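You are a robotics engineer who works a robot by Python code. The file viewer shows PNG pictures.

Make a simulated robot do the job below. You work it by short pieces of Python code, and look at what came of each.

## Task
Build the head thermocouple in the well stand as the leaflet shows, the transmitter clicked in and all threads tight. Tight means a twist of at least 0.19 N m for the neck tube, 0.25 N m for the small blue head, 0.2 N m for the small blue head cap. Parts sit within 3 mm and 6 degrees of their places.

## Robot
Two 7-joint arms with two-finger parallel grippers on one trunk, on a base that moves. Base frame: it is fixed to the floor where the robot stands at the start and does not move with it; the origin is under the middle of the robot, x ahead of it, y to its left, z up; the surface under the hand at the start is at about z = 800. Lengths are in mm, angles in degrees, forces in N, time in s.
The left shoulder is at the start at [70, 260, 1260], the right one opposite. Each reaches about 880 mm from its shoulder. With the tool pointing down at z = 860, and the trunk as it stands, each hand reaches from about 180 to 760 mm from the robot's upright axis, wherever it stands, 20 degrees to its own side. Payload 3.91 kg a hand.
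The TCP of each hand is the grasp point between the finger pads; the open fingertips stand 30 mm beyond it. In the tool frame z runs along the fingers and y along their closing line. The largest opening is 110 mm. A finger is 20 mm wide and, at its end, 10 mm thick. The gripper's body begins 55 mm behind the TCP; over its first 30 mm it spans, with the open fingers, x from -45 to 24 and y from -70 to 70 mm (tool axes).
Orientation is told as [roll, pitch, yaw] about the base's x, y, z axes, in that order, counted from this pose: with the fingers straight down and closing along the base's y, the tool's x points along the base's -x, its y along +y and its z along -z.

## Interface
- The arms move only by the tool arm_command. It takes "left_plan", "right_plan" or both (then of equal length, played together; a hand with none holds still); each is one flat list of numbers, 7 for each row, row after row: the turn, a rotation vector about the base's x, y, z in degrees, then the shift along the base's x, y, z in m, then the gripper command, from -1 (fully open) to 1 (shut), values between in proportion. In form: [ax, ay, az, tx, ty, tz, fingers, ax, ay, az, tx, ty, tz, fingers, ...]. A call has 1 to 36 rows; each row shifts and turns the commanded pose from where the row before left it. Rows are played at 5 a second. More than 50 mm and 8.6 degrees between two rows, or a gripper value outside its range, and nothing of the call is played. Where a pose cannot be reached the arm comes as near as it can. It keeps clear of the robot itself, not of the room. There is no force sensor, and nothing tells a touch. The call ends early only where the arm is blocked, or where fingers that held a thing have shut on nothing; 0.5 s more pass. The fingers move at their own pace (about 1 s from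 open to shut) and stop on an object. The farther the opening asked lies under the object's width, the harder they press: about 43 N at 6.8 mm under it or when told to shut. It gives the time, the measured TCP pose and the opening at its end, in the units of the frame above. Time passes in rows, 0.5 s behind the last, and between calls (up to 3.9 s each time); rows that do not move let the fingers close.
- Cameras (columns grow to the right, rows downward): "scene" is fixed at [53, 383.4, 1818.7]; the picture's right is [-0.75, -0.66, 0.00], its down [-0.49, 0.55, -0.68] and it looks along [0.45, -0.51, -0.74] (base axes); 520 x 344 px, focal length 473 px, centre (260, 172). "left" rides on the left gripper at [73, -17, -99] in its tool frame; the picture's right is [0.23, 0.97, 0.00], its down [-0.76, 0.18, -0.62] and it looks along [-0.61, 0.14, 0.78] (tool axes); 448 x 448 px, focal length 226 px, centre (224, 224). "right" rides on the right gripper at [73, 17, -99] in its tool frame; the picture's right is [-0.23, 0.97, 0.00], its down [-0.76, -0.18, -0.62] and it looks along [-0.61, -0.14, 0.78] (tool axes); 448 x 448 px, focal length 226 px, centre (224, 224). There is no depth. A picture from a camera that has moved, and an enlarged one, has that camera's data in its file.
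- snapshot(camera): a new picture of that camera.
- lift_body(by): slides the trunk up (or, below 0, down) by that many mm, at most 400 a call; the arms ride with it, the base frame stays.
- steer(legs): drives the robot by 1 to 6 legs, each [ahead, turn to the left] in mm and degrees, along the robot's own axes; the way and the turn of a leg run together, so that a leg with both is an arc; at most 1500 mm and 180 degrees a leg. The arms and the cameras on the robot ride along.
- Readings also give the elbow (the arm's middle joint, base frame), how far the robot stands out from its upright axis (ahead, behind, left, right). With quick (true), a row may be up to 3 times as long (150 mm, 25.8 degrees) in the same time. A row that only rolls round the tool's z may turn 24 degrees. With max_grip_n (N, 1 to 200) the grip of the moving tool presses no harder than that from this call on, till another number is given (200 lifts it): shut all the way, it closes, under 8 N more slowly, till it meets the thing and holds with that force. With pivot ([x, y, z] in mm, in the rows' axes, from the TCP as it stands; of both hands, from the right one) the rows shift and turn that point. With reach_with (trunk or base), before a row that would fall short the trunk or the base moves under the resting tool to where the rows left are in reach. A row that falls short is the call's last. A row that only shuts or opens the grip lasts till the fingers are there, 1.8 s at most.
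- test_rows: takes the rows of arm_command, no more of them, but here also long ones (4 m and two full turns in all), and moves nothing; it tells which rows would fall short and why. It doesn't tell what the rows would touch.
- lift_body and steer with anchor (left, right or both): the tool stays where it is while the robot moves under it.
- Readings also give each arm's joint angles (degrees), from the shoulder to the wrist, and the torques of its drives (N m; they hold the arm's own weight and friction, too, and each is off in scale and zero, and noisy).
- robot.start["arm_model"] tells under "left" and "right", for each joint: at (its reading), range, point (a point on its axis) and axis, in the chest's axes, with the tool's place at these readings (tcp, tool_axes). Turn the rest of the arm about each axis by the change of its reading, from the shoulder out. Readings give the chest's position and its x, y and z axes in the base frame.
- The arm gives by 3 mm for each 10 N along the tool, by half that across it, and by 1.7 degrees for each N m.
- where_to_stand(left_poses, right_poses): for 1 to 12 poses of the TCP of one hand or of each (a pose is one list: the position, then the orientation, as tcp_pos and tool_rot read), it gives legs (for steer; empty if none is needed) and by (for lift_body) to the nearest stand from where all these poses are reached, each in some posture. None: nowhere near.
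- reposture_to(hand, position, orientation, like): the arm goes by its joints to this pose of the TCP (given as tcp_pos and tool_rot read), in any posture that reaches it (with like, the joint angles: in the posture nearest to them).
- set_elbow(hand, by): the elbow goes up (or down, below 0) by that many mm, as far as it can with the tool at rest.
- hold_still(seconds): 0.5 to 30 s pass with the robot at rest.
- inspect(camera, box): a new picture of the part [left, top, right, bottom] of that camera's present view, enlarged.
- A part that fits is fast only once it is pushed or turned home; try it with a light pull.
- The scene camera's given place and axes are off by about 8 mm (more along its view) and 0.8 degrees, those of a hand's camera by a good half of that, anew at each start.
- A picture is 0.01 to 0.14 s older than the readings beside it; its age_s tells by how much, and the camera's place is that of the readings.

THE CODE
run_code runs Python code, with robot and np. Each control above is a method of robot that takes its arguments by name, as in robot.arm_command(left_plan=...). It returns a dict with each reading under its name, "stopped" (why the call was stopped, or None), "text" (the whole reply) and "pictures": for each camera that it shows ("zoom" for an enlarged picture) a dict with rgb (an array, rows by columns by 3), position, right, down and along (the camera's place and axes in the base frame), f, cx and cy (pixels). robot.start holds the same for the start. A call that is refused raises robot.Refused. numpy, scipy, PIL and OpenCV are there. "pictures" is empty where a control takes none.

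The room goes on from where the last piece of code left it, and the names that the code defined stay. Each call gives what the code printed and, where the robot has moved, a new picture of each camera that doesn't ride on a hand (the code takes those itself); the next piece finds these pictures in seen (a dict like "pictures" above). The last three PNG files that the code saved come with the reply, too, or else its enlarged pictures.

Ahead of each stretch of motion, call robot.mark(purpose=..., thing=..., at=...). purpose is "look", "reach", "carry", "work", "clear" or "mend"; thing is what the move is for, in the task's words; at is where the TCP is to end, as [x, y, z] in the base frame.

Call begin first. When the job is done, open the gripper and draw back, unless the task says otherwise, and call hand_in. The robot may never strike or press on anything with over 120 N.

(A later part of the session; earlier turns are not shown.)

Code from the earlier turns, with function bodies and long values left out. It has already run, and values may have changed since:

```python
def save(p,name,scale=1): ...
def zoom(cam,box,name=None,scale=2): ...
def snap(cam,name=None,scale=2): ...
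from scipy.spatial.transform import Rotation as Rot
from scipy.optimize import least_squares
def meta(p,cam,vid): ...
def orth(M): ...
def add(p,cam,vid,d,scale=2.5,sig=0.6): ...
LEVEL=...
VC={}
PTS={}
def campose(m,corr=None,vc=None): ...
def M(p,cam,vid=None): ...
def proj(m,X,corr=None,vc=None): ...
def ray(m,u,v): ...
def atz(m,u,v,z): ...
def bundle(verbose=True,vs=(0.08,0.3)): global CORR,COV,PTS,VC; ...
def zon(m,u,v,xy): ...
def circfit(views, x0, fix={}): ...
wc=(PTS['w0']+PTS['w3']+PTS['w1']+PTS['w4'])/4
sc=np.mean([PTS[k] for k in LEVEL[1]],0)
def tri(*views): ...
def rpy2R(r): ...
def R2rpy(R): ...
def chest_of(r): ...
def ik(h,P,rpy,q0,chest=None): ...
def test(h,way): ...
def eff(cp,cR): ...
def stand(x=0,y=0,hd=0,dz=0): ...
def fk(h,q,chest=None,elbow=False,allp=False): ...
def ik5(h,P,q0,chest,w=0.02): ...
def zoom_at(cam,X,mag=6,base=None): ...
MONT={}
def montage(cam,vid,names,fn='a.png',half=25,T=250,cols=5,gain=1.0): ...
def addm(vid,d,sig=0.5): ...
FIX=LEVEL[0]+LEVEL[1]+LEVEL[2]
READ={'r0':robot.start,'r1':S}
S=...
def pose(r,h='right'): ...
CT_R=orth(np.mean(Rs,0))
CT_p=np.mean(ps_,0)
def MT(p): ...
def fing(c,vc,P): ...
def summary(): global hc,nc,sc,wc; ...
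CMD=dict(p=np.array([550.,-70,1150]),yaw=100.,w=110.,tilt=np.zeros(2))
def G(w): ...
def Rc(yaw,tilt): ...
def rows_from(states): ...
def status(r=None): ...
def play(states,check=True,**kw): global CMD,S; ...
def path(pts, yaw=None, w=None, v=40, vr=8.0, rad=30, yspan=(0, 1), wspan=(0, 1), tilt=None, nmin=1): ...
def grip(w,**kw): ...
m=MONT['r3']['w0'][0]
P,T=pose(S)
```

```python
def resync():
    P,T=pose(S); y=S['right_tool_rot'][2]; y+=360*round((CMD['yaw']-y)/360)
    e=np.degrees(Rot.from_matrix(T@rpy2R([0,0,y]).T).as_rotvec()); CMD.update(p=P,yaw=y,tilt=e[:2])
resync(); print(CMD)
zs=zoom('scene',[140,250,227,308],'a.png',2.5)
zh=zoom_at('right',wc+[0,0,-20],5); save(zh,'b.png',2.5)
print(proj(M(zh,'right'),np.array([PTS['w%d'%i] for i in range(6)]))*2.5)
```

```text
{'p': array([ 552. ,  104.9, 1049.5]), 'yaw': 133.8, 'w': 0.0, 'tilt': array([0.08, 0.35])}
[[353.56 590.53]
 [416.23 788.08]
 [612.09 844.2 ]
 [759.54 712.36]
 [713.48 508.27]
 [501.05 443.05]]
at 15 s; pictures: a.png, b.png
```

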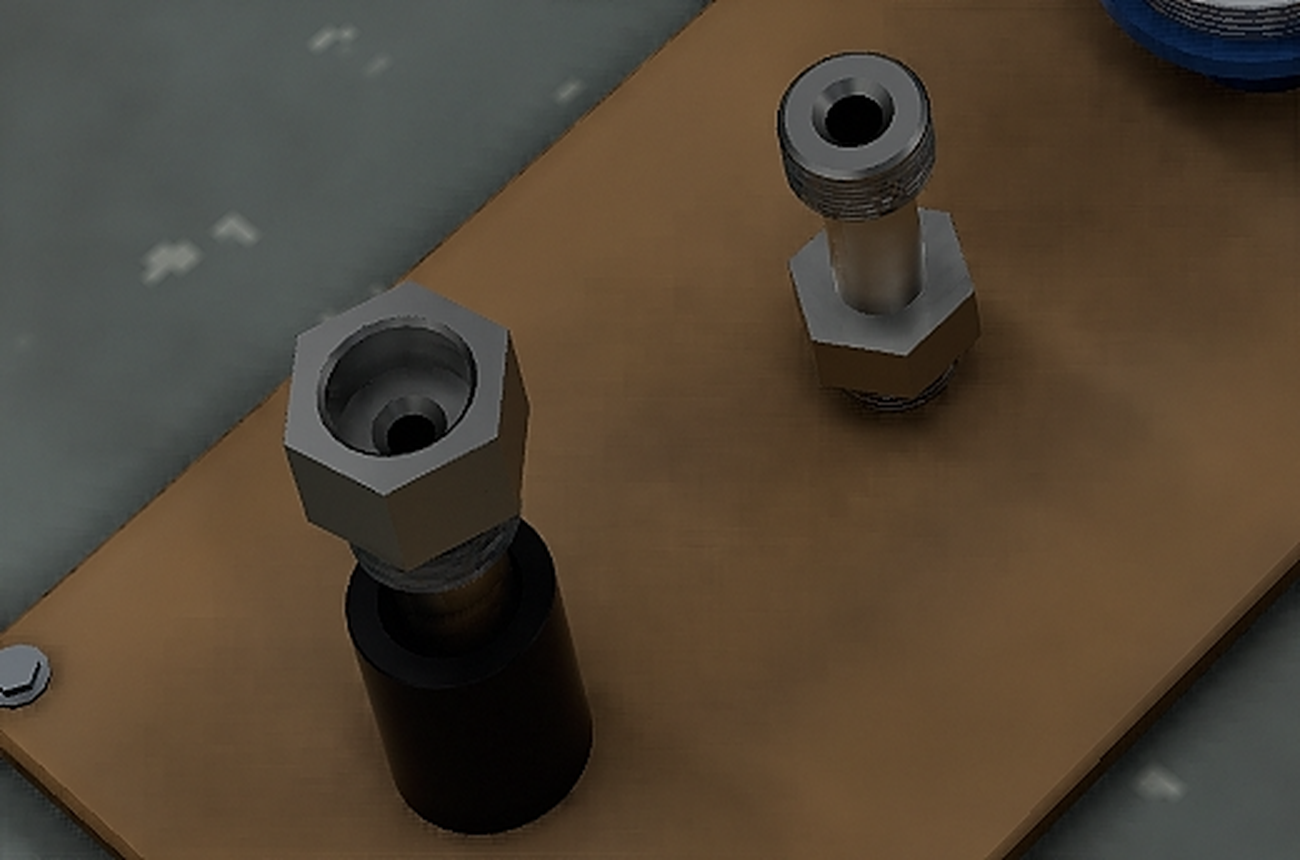

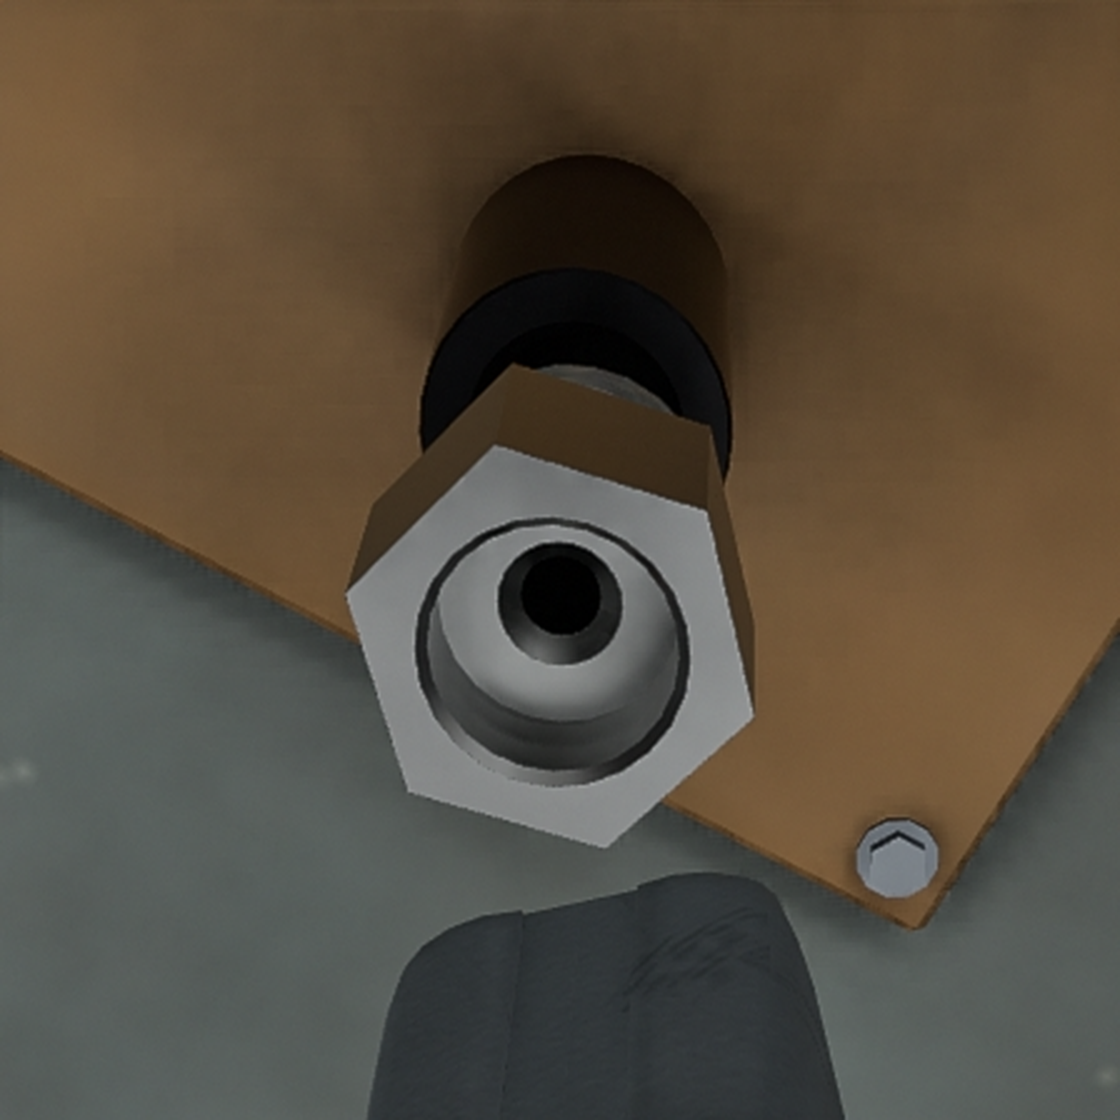

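```python
m=M(zh,'right'); W=np.array([atz(m,u/2.5,v/2.5,wc[2]) for u,v in [(346,594),(408,791),(606,848),(754,715),(707,511),(495,445)]]); print(W.mean(0))
m=M(zs,'scene'); W=np.array([atz(m,u/2.5,v/2.5,wc[2]) for u,v in [(408,282),(510,331),(498,439),(385,494),(285,444),(298,336)]]); print(W.mean(0))
robot.mark(purpose='mend',thing='thermowell',at=[551.1,125.0,931.5])
play(path([[551.1,125.0,985],[551.1,125.0,931.5]],w=48,wspan=(0,.35),v=25,tilt=[0,0]))
grip(0)
p0=zoom('right',[150,120,290,260],'a.png',2)
play(path([[551.1,125.0,943.5]],v=4))
p1=zoom('right',[150,120,290,260],'b.png',2); save(zoom_at('scene',wc),'c.png',2)
```

```text
[551.82 126.18 914.37]
[551.29 125.25 914.37]
t 16.5 cmd [551.1 125.  931.5] 133.8 | err [1.7 1.3 0.1] [0. 0. 0.] w 47.7 | q [  96.  -14. -118.   66.  -65.   16.   46.] tq [28.05, 0.26, 8.93, -1.83, 0.08, -0.18, 0.28] 
t 18.3 cmd [551.1 125.  931.5] 133.8 | err [0.3 0.2 0.4] [-0.07 -0.07  0.  ] w 30.9 | q [  96.  -14. -118.   66.  -65.   16.   46.] tq [27.08, 0.43, 9.02, -1.89, 0.33, 0.08, 0.14] 
t 19.7 cmd [551.1 125.  943.5] 133.8 | err [ 0.1  0.4 -0.5] [ 0.07 -0.07  0.1 ] w 30.9 | q [  97.  -14. -117.   67.  -66.   16.   46.] tq [29.25, 0.56, 9.51, -2.07, -0.06, 0.15, 0.16]
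at 20 s; pictures: scene, a.png, b.png, c.png
```

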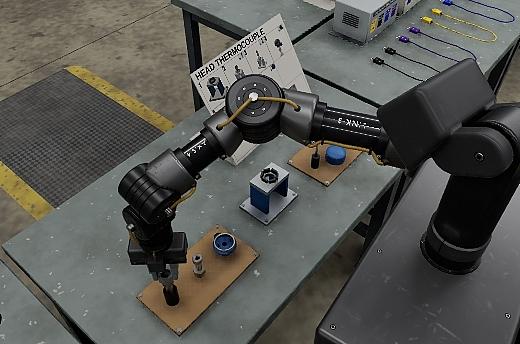

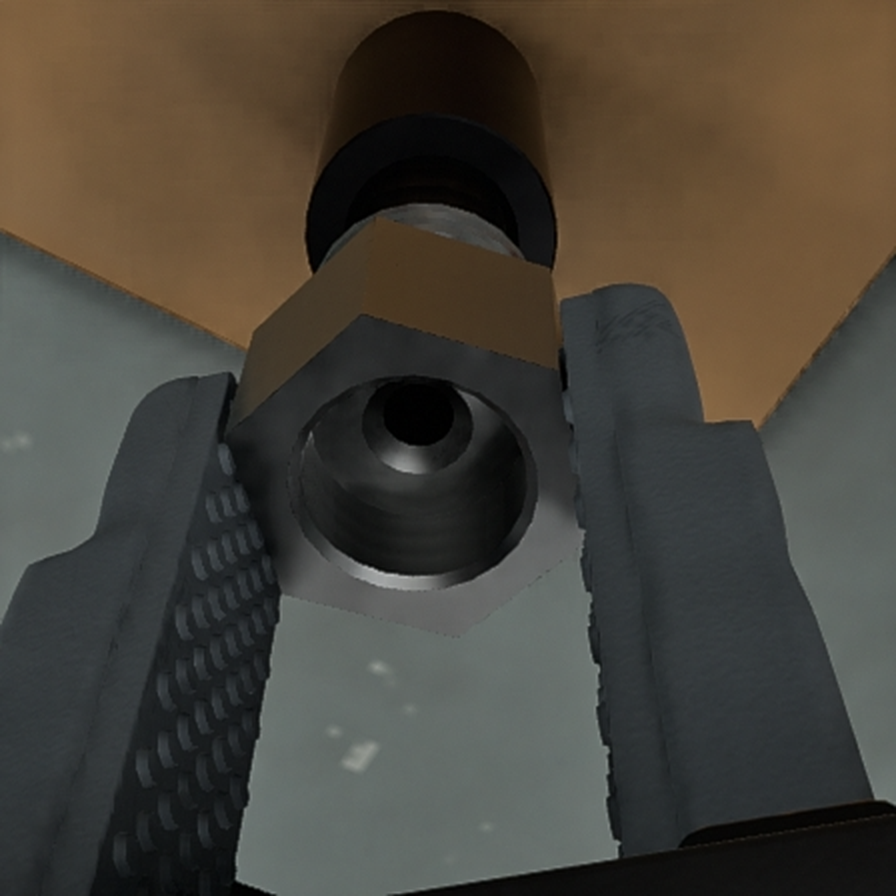

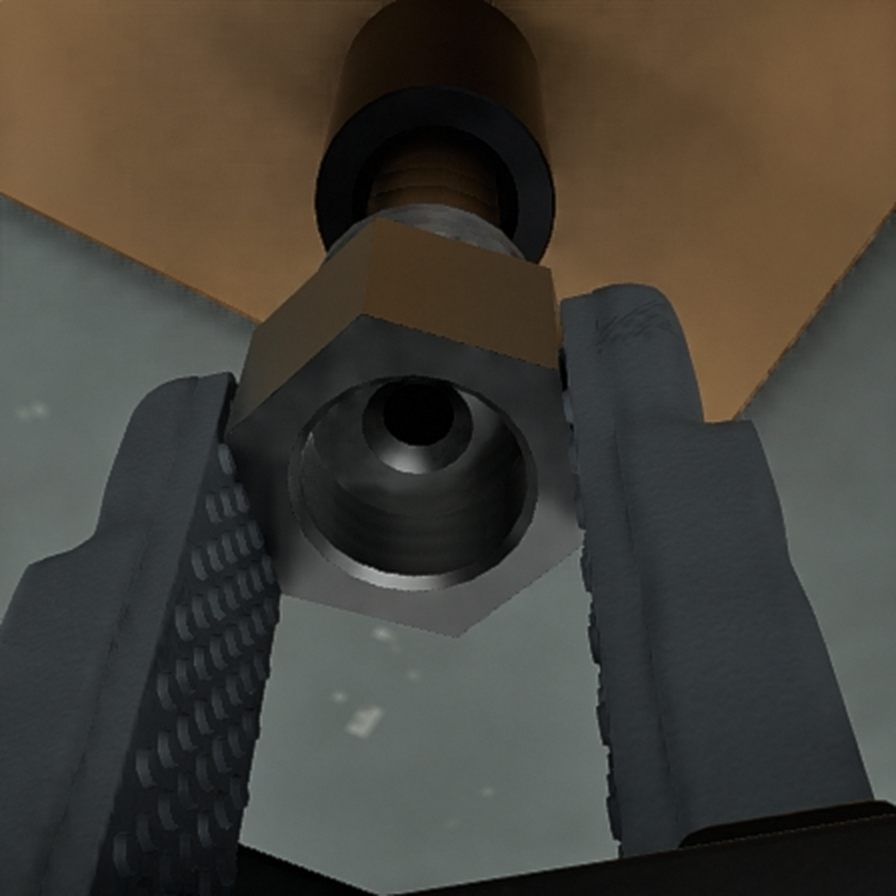

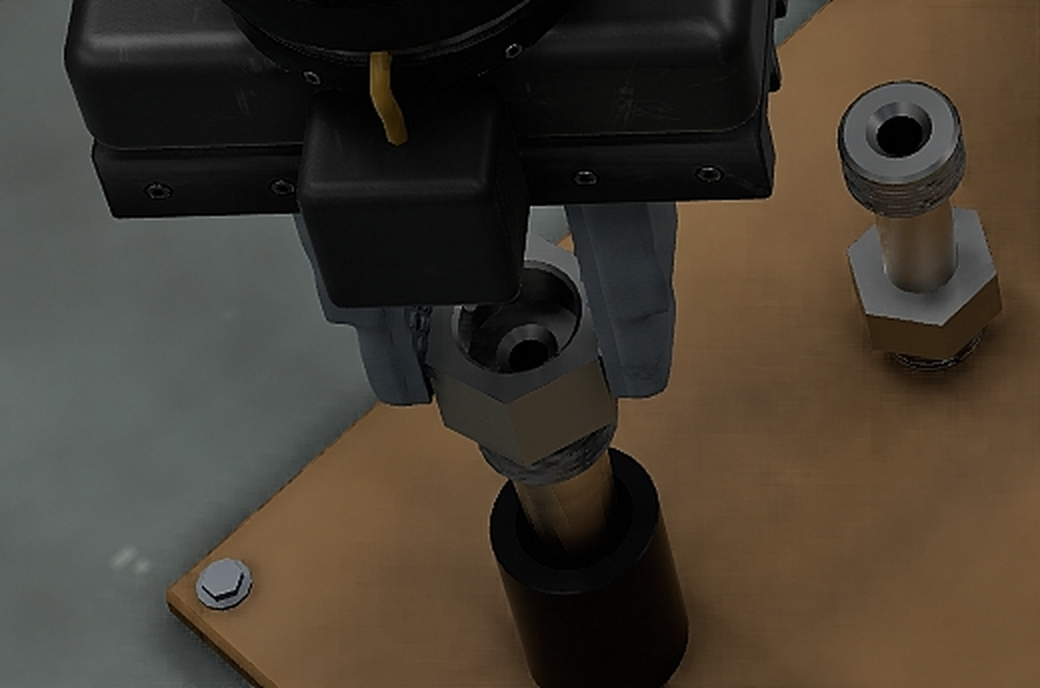

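```python
def chain(*segs):
    global CMD
    keep=CMD; out=[]
    try:
        for f in segs:
            out+=f(); CMD=out[-1]
    finally: CMD=keep
    return out
def line(p=None,yaw=None,v=4,vr=8,w=None,n=None):
    p=CMD['p'] if p is None else np.array(p,float); yaw=CMD['yaw'] if yaw is None else yaw; w=CMD['w'] if w is None else w
    n=n or max(1,int(np.ceil(max(np.linalg.norm(p-CMD['p'])/v,abs(yaw-CMD['yaw'])/vr)-1e-6)))
    return [dict(CMD,p=CMD['p']+(p-CMD['p'])*k/n,yaw=CMD['yaw']+(yaw-CMD['yaw'])*k/n,w=w) for k in range(1,n+1)]
robot.mark(purpose='carry',thing='thermowell',at=[581.8,-254,943])
play(line([551.1,125.0,988],v=5))
p1=zoom('right',[150,120,290,260])
d=np.abs(p1['rgb'][110:200,140:270].astype(float)-p0['rgb'][110:200,140:270]).mean(); print('diff',d)
if S['right_grip_width']>30:
    play(path([[551.1,125.0,1058],[581.8,-254,1058]],yaw=121.5,rad=45,yspan=(.3,1),v=32))
    READ['r4']=S
    zh=zoom('right',[150,50,350,250],'b.png',2.5); zs=zoom_at('scene',sc+[0,0,60],4); save(zs,'c.png',2.5)
    montage('right','r4',FIX+['pinL','pinR','n3','n4','n5'],half=40)
```

```text
t 21.9 cmd [551.1 125.  988. ] 133.8 | err [ 0.8  0.  -0.7] [-0.   -0.14  0.  ] w 30.9 | q [ 103.  -13. -115.   70.  -67.   19.   48.] tq [28.56, 0.59, 9.51, -2.87, -0.05, 0.15, 0.18] 
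diff 11.5305698005698
t 26.4 cmd [ 581.8 -254.  1058. ] 121.5 | err [0.  1.9 0.3] [ 0.1  -0.17 -0.2 ] w 30.9 | q [ 116.   40. -120.  106.  -72.   14.   38.] tq [26.42, -3.52, 11.58, -1.34, -0.04, 0.16, 0.25]
at 26 s; pictures: scene, b.png, c.png, a.png
```

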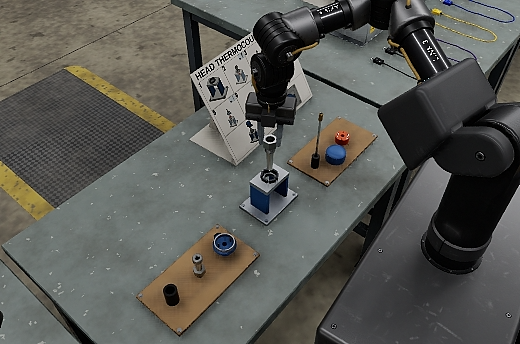

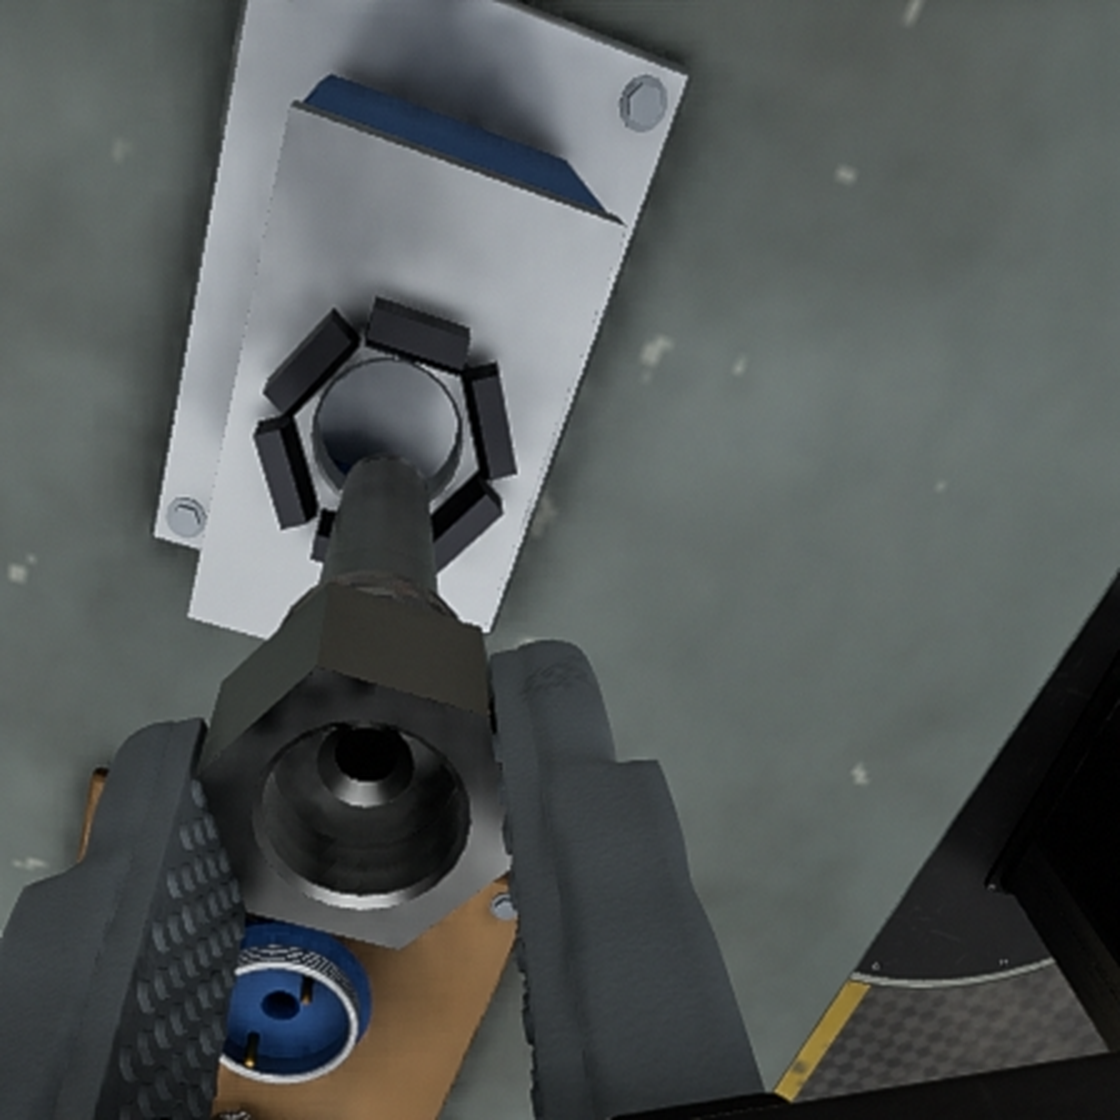

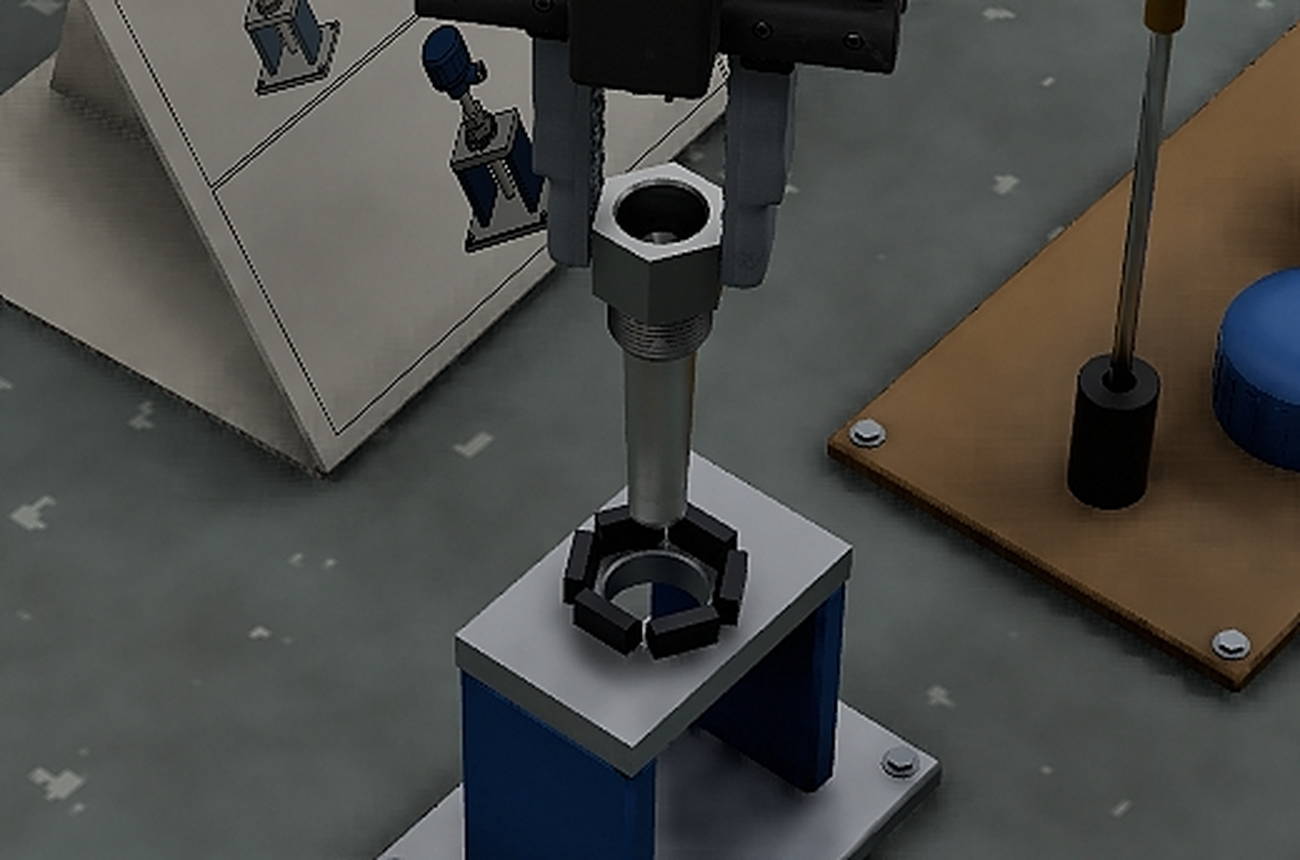

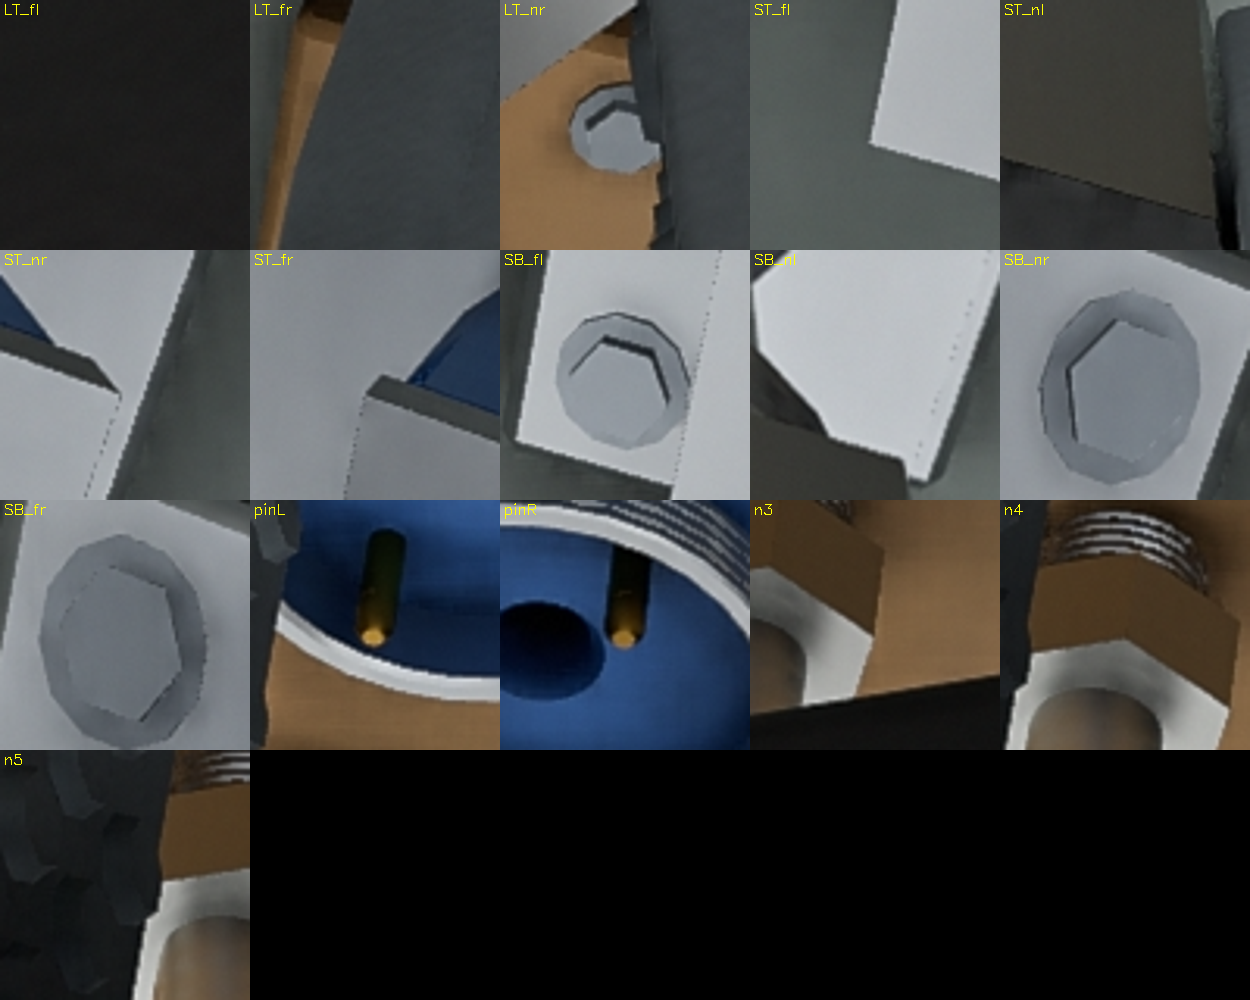

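```python
addm('r4',dict(ST_fl=(870,143),ST_nr=(121,396),ST_fr=(365,394),SB_fl=(618,388),SB_nr=(1124,391),SB_fr=(119,644),pinL=(373,636),pinR=(624,638),n3=(874,636),n4=(1125,639)),sig=0.6)
bundle(False,(0.12,0.5)); summary()
mh_=M(zh,'right','r4'); ms_=M(zs,'scene')
def hexpt(k,z,af=31.05): a=np.radians(60*k); return np.array([np.cos(a)*af/3**.5,np.sin(a)*af/3**.5,z])
def posefit(obs,x0,prior=None):
    def res(x):
        R=Rot.from_rotvec(np.radians([x[3],x[4],0])).as_matrix()@Rot.from_euler('z',x[5],degrees=True).as_matrix()
        r=np.concatenate([proj(m,x[:3]+R@X)-np.array([u,v])/s for m,X,u,v,s in obs])
        return r if prior is None else np.concatenate([r,(x-x0)/prior])
    s=least_squares(res,np.array(x0,float)); return s.x,np.abs(s.fun).max()
ob=[(mh_,hexpt(3,0),315,666,2.5),(mh_,hexpt(2,0),491,714,2.5),(mh_,hexpt(0,0),400,948,2.5),(mh_,hexpt(3,-21.4),326,586,2.5),(mh_,hexpt(2,-21.4),484,630,2.5),(ms_,hexpt(3,0),670,162,2.5),(ms_,hexpt(0,0),651,260,2.5),(ms_,hexpt(5,0),593,226,2.5),(ms_,hexpt(1,0),719,247,2.5),(ms_,hexpt(0,-21.4),649,324,2.5),(ms_,hexpt(5,-21.4),593,291,2.5)]
print(posefit(ob,[582,-254,1040,0,0,121.5]))
def tcp_from(m):
    v=VC.get(m['vid'],np.zeros(6)); Rcam=Rot.from_rotvec(np.radians(v[:3])).as_matrix()@m['R']; T=Rcam@CT_R.T
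    return m['pos']+v[3:]-T@CT_p,R2rpy(T)
print(tcp_from(mh_),tcp_from(M(zh,'right')))
print('hole',circfit([(mh_,[(313,430),(463,430),(390,357),(335,378),(445,383)],2.5)],[582,-254,903,13],{2:sc[2]}))
```

```text
scene [  0.42   0.    -0.17   1.36   7.57 -11.67] +- [0.07 0.09 0.08 1.79 1.61 1.96]
left [ 0.21 -0.23 -0.12 -2.79  2.07  1.95] +- [0.15 0.16 0.15 1.55 1.33 1.47]
right [0.03 0.29 0.05 4.64 2.34 2.98] +- [0.07 0.08 0.08 0.3  0.27 0.7 ]
l0 [-0.03  0.02 -0.    0.07 -0.06  0.02]
r0 [ 0.06 -0.07  0.08 -0.11 -0.18  0.45]
r1 [ 0.06  0.04 -0.03  0.23  0.63 -0.14]
r2 [ 0.02  0.03 -0.02  0.04 -0.48 -0.42]
r3 [ 0.04 -0.08  0.02 -0.05  0.4   0.65]
r4 [-0.05 -0.02 -0.01 -0.13 -0.27 -0.48]
rms 0.3448696515264338 [(np.float64(1.0), 'r0', 'SB_fr'), (np.float64(0.8), 's', 'pinR'), (np.float64(0.8), 's', 'n0'), (np.float64(0.8), 'l0', 'n5'), (np.float64(0.8), 'r3', 'w1')]
neck [553.81  35.48 834.02] well [551.44 125.4  915.06] head [556.3  -54.54 837.13] stand [ 581.76 -253.78  903.93] bolt [616.09 168.01 810.74]
w 13.603052064860345 30.99660203926419
n 31.38360719918965 27.032729596264005
stand yaw 1.5391814716316787 91.92570390949678
(array([ 581.98, -252.97, 1040.6 ,    0.4 ,    0.21,  121.52]), np.float64(1.622854704867109))
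(array([ 581.91, -252.8 , 1057.94]), array([ -0.2 ,   0.02, 121.39])) (array([ 582.  , -252.45, 1058.49]), array([ -0.21,  -0.04, 121.4 ]))
hole (array([ 581.71, -254.07,  903.93,   14.38]), np.float64(0.12408643328675772))
at 26 s; pictures: none, as the robot has not moved
```

```python
play(path([[581.6,-254.6,963]],v=16))
zh=zoom('right',[130,70,310,250],'b.png',2.5); zs=zoom_at('scene',sc+[0,0,10],6); save(zs,'c.png',2.5)
print(tcp_from(M(zh,'right')))
def wellpts(c,yaw=121.5): return np.array([c+Rot.from_euler('z',yaw,degrees=True).apply(hexpt(k,z)) for z in (0,-21.4) for k in (5,0,1,3)])
print(proj(M(zs,'scene'),wellpts(np.array([581.75,-253.9,945.6])))*2.5)
print(proj(M(zh,'right'),np.array([PTS[k] for k in LEVEL[1]]))*2.5)
```

```text
t 28.3 cmd [ 581.6 -254.6  963. ] 121.5 | err [-0.8  2.4  0.2] [ 0.1  -0.17 -0.2 ] w 30.9 | q [ 106.   40. -123.  103.  -64.    5.   37.] tq [26.71, -2.91, 10.89, -0.99, 0.07, -0.06, 0.2] 
(array([ 581.11, -252.95,  961.66]), array([ -0.15,  -0.03, 121.24]))
[[565.73 337.36]
 [645.88 386.24]
 [743.33 360.63]
 [679.44 239.37]
 [564.85 421.71]
 [643.97 470.51]
 [740.18 444.93]
 [677.14 323.85]]
[[227.09 848.56]
 [651.65 949.08]
 [935.61 275.59]
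 [358.78  77.88]]
at 28 s; pictures: scene, b.png, c.png
```

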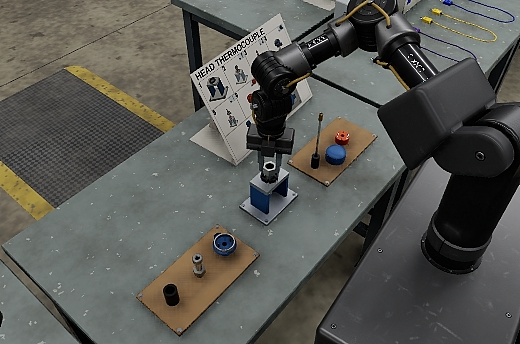

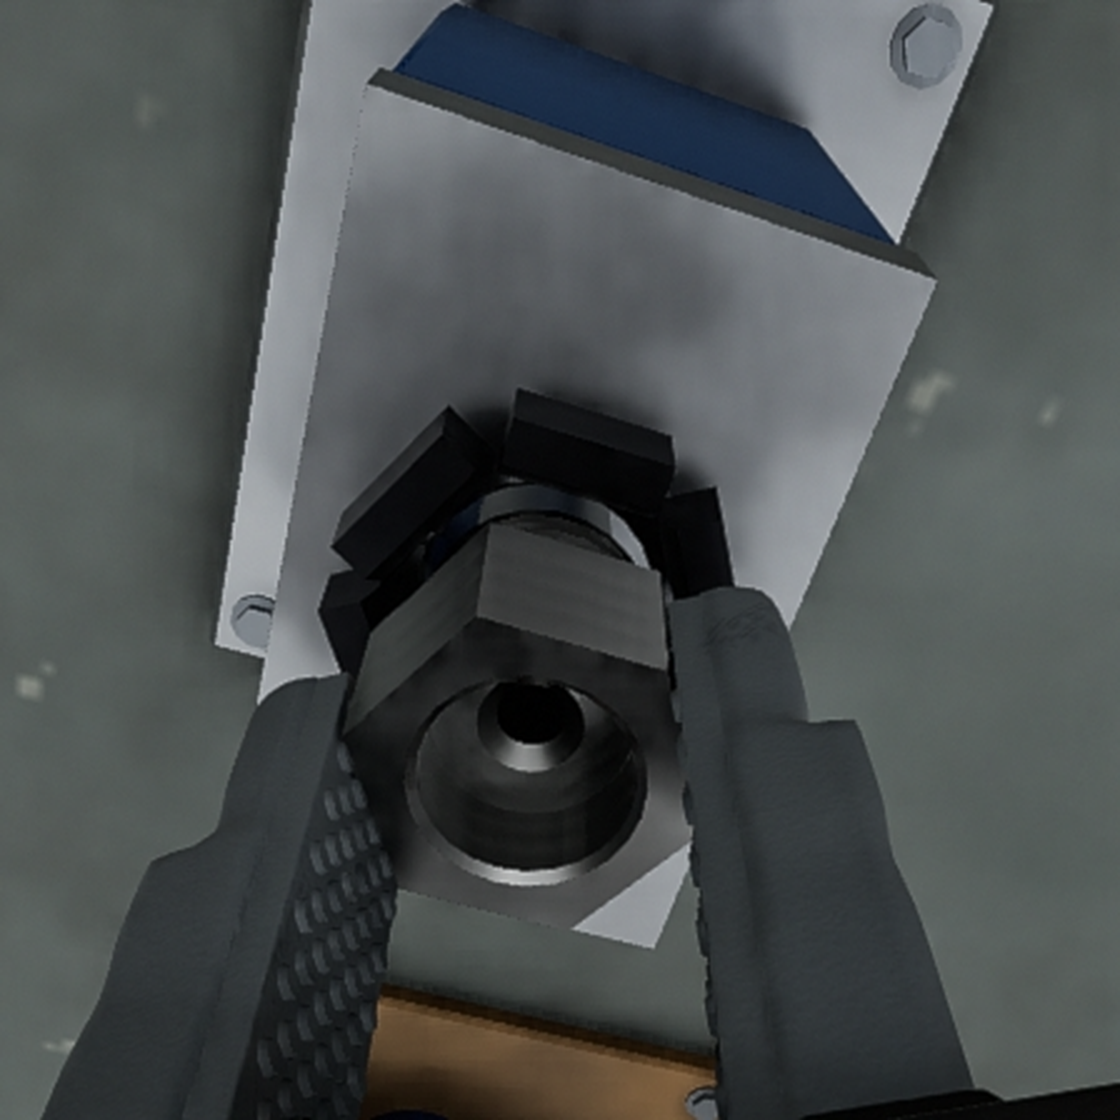

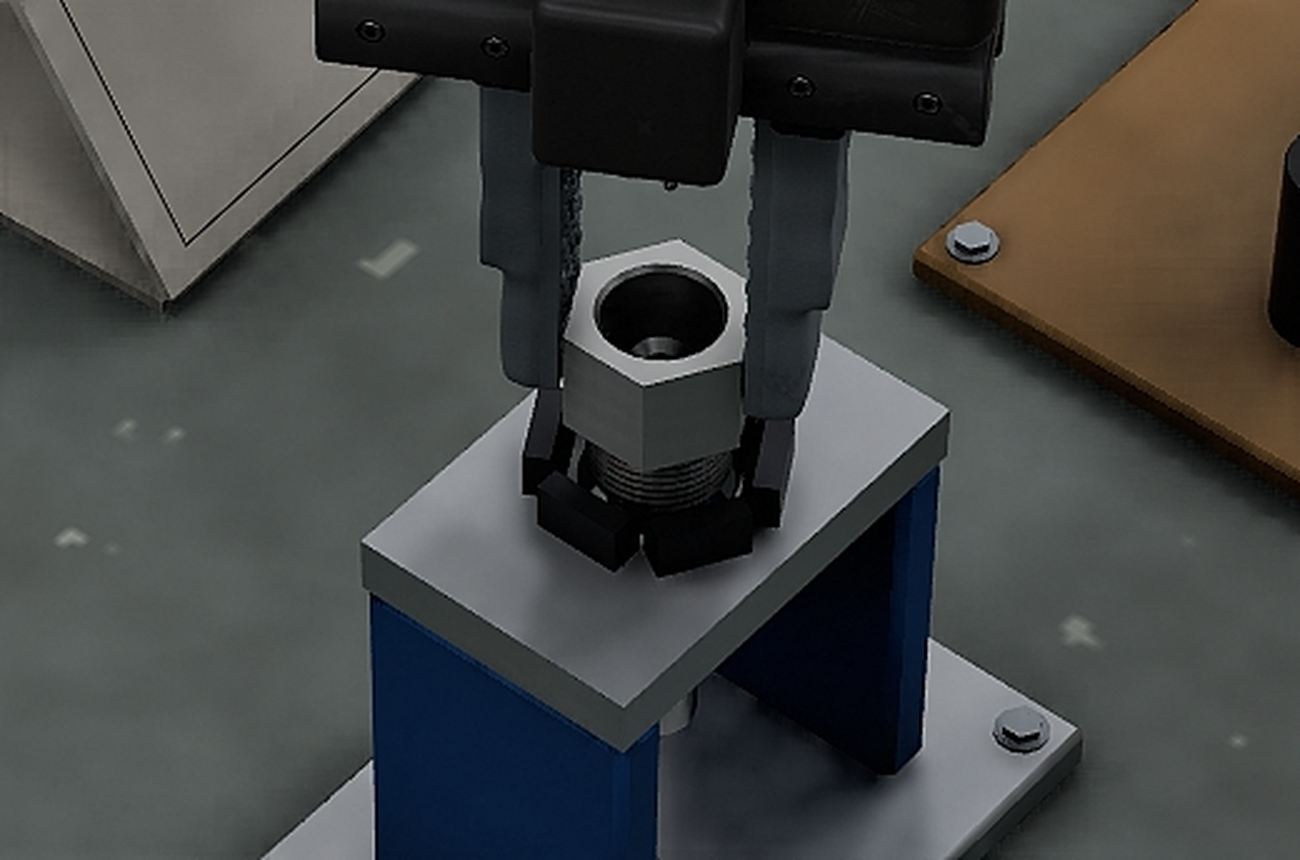

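```python
def resect(p,vid,d,s=2.5,sig=0.8):
    m=M(p,'right',vid)
    def res(x): return np.concatenate([(proj(m,PTS[k],None,{vid:x})-np.array(uv)/s)/sig for k,uv in d.items()]+[x/[.12,.12,.12,.8,.8,.8]])
    r=least_squares(res,np.zeros(6)); VC[vid]=r.x; print('resect',r.x,np.abs(r.fun).max(),'tcp',tcp_from(m)); return m
mh_=resect(zh,'r5',dict(ST_nl=(654,948),ST_nr=(937,279),ST_fr=(367,83),SB_nr=(930,50))); ms_=M(zs,'scene')
ob=[(mh_,hexpt(3,0),476,615,2.5),(mh_,hexpt(2,0),668,670,2.5),(mh_,hexpt(0,0),572,930,2.5),(mh_,hexpt(3,-21.4),488,521,2.5),(mh_,hexpt(2,-21.4),660,571,2.5),(ms_,hexpt(3,0),678,238,2.5),(ms_,hexpt(0,0),644,386,2.5),(ms_,hexpt(5,0),564,336,2.5),(ms_,hexpt(1,0),742,360,2.5),(ms_,hexpt(0,-21.4),643,471,2.5)]
x,e=posefit(ob,[582,-254,945,0,0,121.5]); print(x,e)
AX=np.array([581.75,-253.9]); d=AX-x[:2]; print(d)
assert np.linalg.norm(d)<2
play(chain(lambda:line([*(CMD['p'][:2]+d),959],n=1),lambda:line([*CMD['p'][:2],944.5],v=4)))
zs=zoom_at('scene',sc+[0,0,10],6); save(zs,'c.png',2.5)
```

```text
resect [-0.03 -0.09  0.05  0.45 -0.26  0.9 ] 1.123103022492393 tcp (array([ 581.66, -253.28,  962.49]), array([ -0.22,   0.04, 121.3 ]))
[ 581.84 -253.81  945.76   -0.43   -0.07  121.41] 0.7219064167582303
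[-0.09 -0.09]
t 29.7 cmd [ 581.51 -254.69  944.5 ] 121.5 | err [0.09 1.49 0.9 ] [ 0.19 -0.12 -0.2 ] w 30.9 | q [ 103.   39. -123.  102.  -63.    4.   36.] tq [26.25, -2.21, 11.04, -0.66, 0.17, -0.11, 0.21]
at 30 s; pictures: scene, c.png
```

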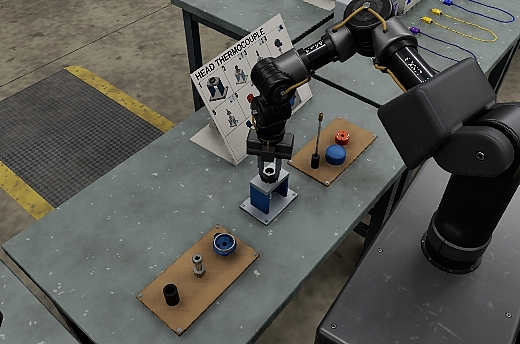

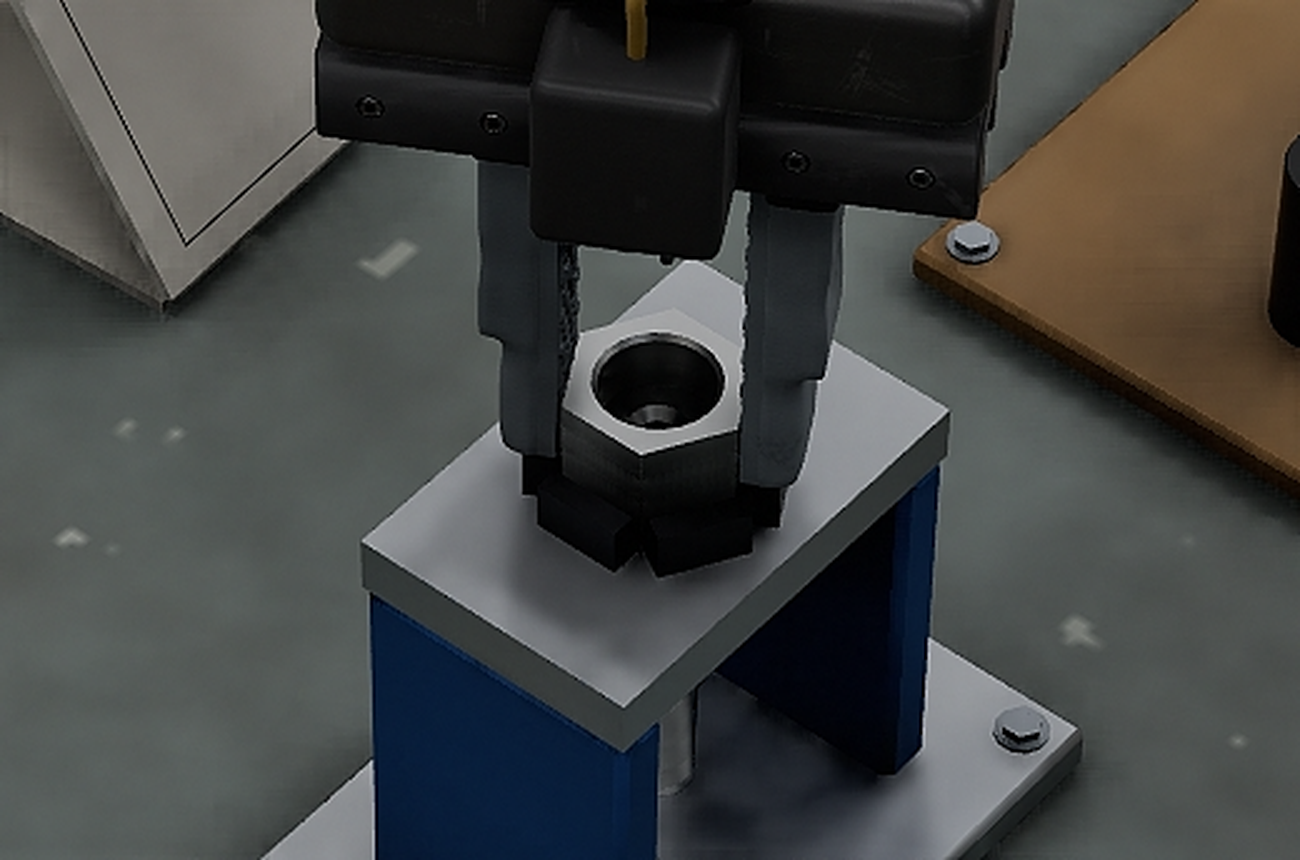

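```python
robot.mark(purpose='clear',thing='thermowell',at=[581.5,-254.7,985])
grip(46)
robot.mark(purpose='reach',thing='neck tube',at=[553.8,35.5,853.5])
play(path([[581.5,-254.7,990],[553.6,35.2,960],[553.6,35.2,872]],yaw=211.4,rad=30,yspan=(.08,.8),v=36))
READ['r6']=S
zs=zoom_at('scene',sc+[0,0,10],6); save(zs,'c.png',2.5)
zh=zoom('right',[130,70,310,250],'b.png',2.5)
print(proj(M(zs,'scene'),wellpts(np.array([581.75,-253.9,925.3])))*2.5)
montage('right','r6',FIX+['pinL','pinR']+['n%d'%i for i in range(6)],half=40)
```

```text
t 30.5 cmd [ 581.51 -254.69  944.5 ] 121.5 | err [-0.41  2.59  0.2 ] [ 0.29 -0.29 -0.1 ] w 45.8 | q [ 103.   40. -123.  102.  -63.    4.   36.] tq [25.16, -2.13, 10.01, -0.52, 0.03, 0.08, 0.18] 
t 34.8 cmd [553.6  35.2 872. ] 211.4 | err [ 0.2  3.7 -0.7] [0.17 0.1  0.  ] w 45.8 | q [  94.   -3. -126.   80.  -55.    8.  -30.] tq [28.2, -0.36, 8.85, -1.5, 0.11, 0.09, 0.16] 
[[564.9  417.43]
 [644.07 466.23]
 [740.34 440.65]
 [677.26 319.56]
 [564.04 499.76]
 [642.2  548.47]
 [737.27 522.94]
 [675.02 402.05]]
at 35 s; pictures: scene, c.png, b.png, a.png
```

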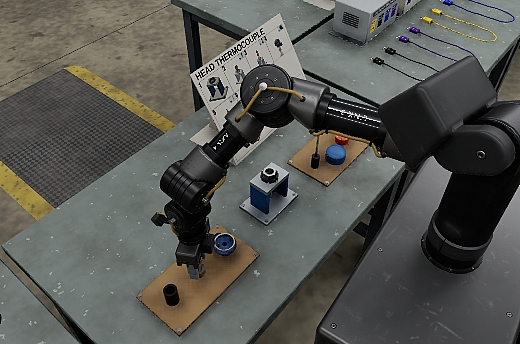

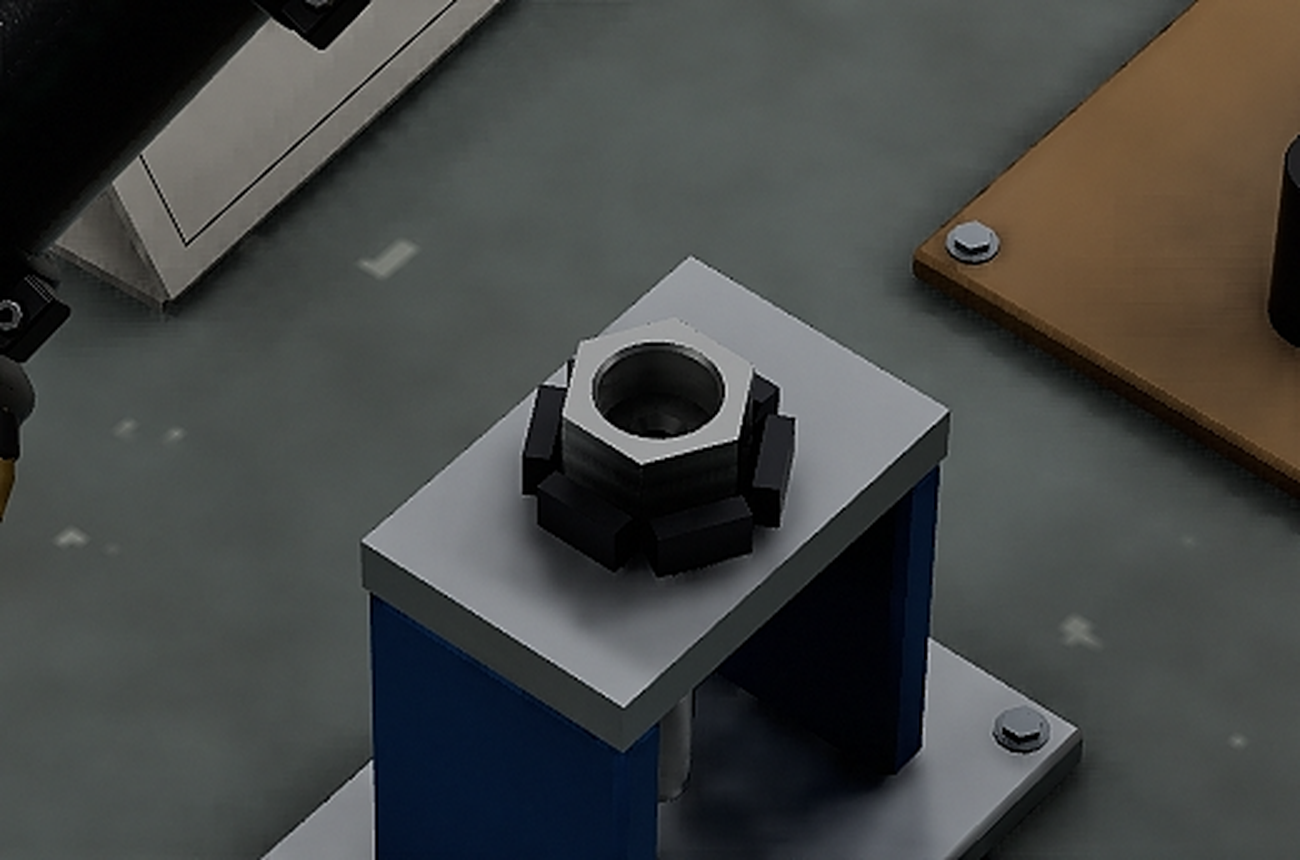

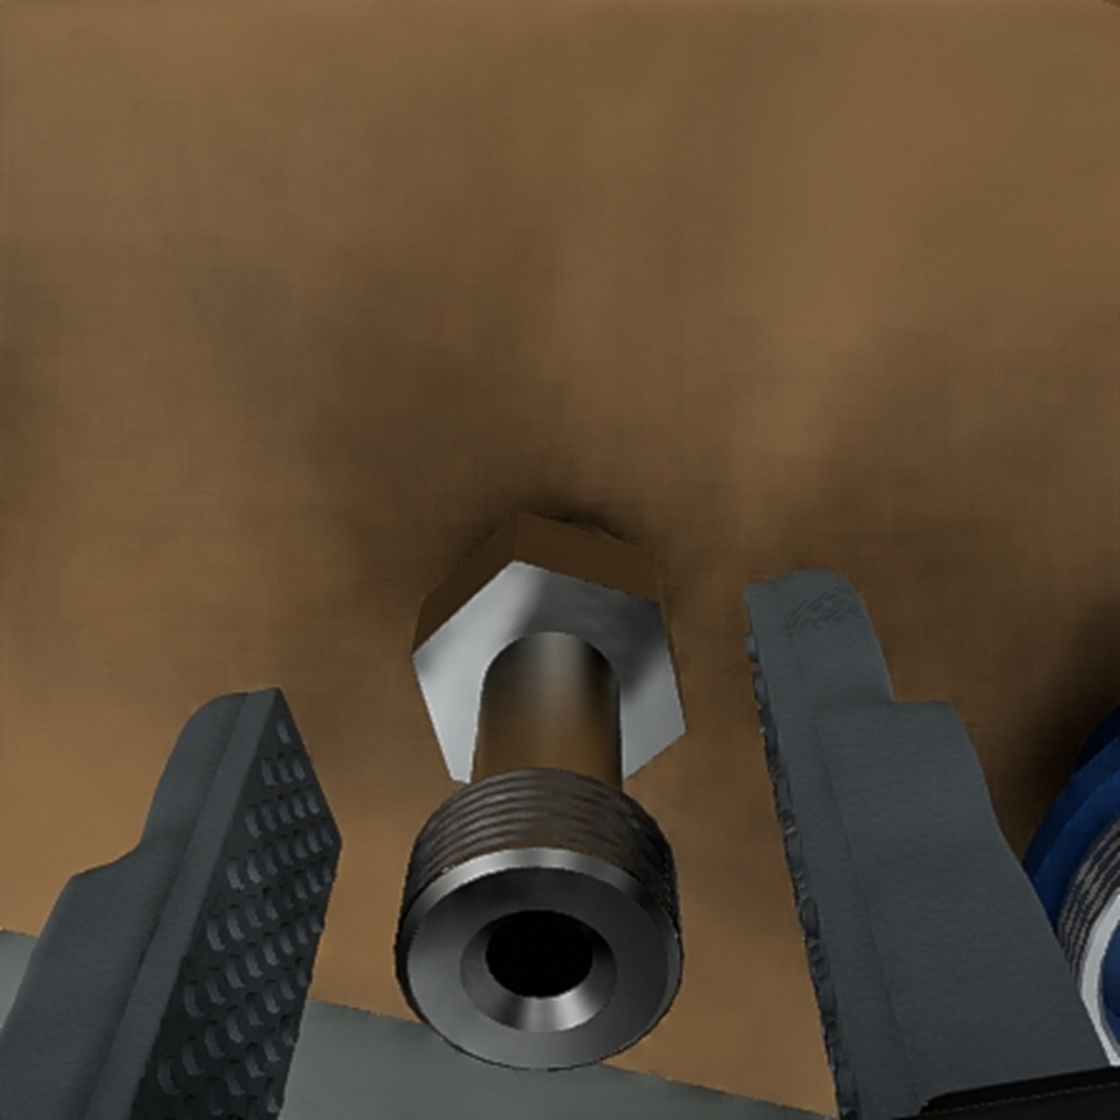

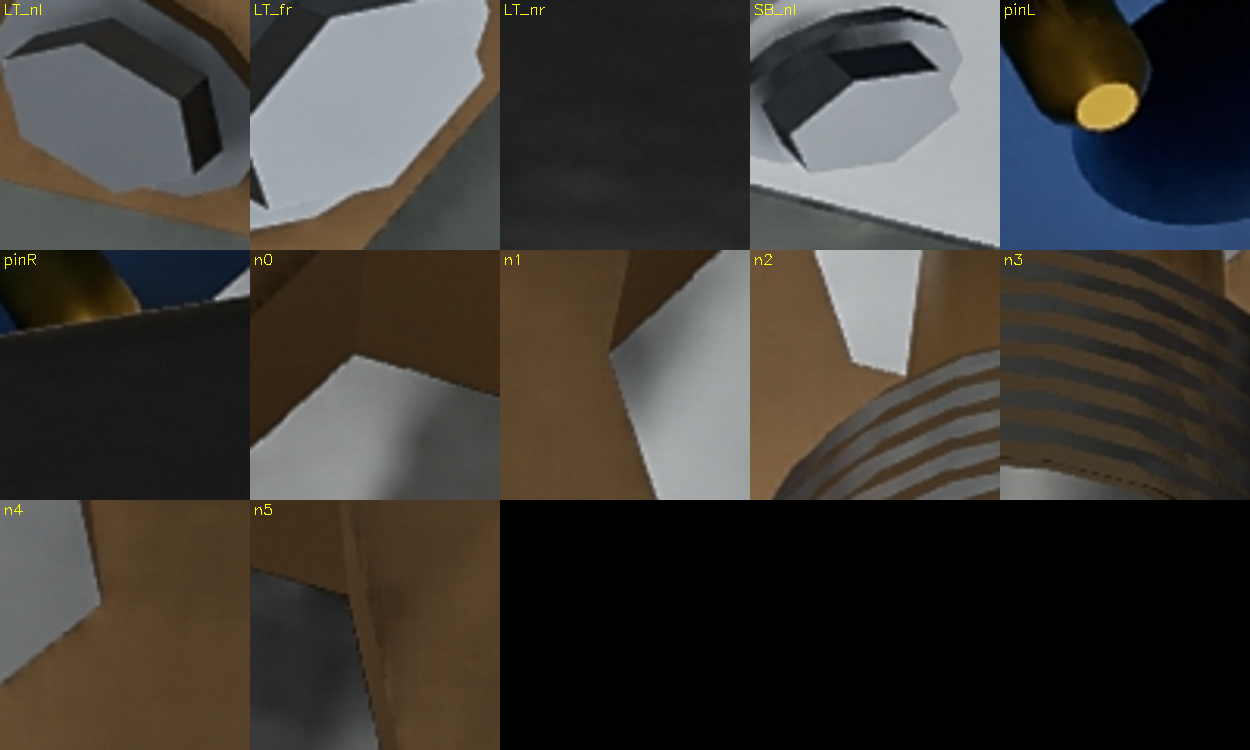

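```python
addm('r6',dict(LT_nl=(99,117),SB_nl=(873,120),pinL=(1107,106),n0=(355,354),n1=(610,355),n2=(853,362),n4=(101,603),n5=(349,595)),sig=0.9)
bundle(False,(0.12,0.6)); summary()
mh_=M(zh,'right','r6'); print(tcp_from(mh_),tcp_from(M(zh,'right')))
```

```text
scene [  0.41  -0.02  -0.19   1.59   7.82 -12.87] +- [0.07 0.09 0.08 1.78 1.62 1.78]
left [ 0.21 -0.18 -0.14 -2.08  1.87  1.69] +- [0.15 0.16 0.15 1.45 1.36 1.5 ]
right [0.04 0.3  0.04 4.59 2.33 3.31] +- [0.07 0.08 0.08 0.29 0.27 0.66]
l0 [-0.03  0.02 -0.    0.09 -0.06  0.03]
r0 [ 0.06 -0.07  0.09 -0.16 -0.08  0.54]
r1 [ 0.05  0.03 -0.02  0.17  0.8  -0.07]
r2 [ 0.05  0.02 -0.    0.05 -0.55 -0.38]
r3 [ 0.06 -0.08  0.03  0.1   0.68  0.67]
r4 [-0.04 -0.03 -0.01  0.01 -0.31 -0.58]
r6 [-0.01 -0.06 -0.02 -0.2  -0.37 -0.13]
rms 0.3904040566698855 [(np.float64(1.8), 'l0', 'n5'), (np.float64(1.0), 'r0', 'SB_fr'), (np.float64(1.0), 'r6', 'n5'), (np.float64(0.9), 's', 'pinR'), (np.float64(0.9), 's', 'n0')]
neck [553.91  36.02 833.19] well [551.43 126.04 914.51] head [556.38 -54.12 836.45] stand [ 581.92 -253.58  903.39] bolt [616.17 168.76 810.07]
w 13.633250806132367 31.04899398729783
n 31.49856723397723 26.984197159072433
stand yaw 1.554664654407219 92.00079344132834
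(array([554.67,  38.19, 871.91]), array([  -0.3 ,    0.02, -148.58])) (array([554.77,  38.54, 872.11]), array([  -0.33,   -0.02, -148.55]))
at 35 s; pictures: none, as the robot has not moved
```

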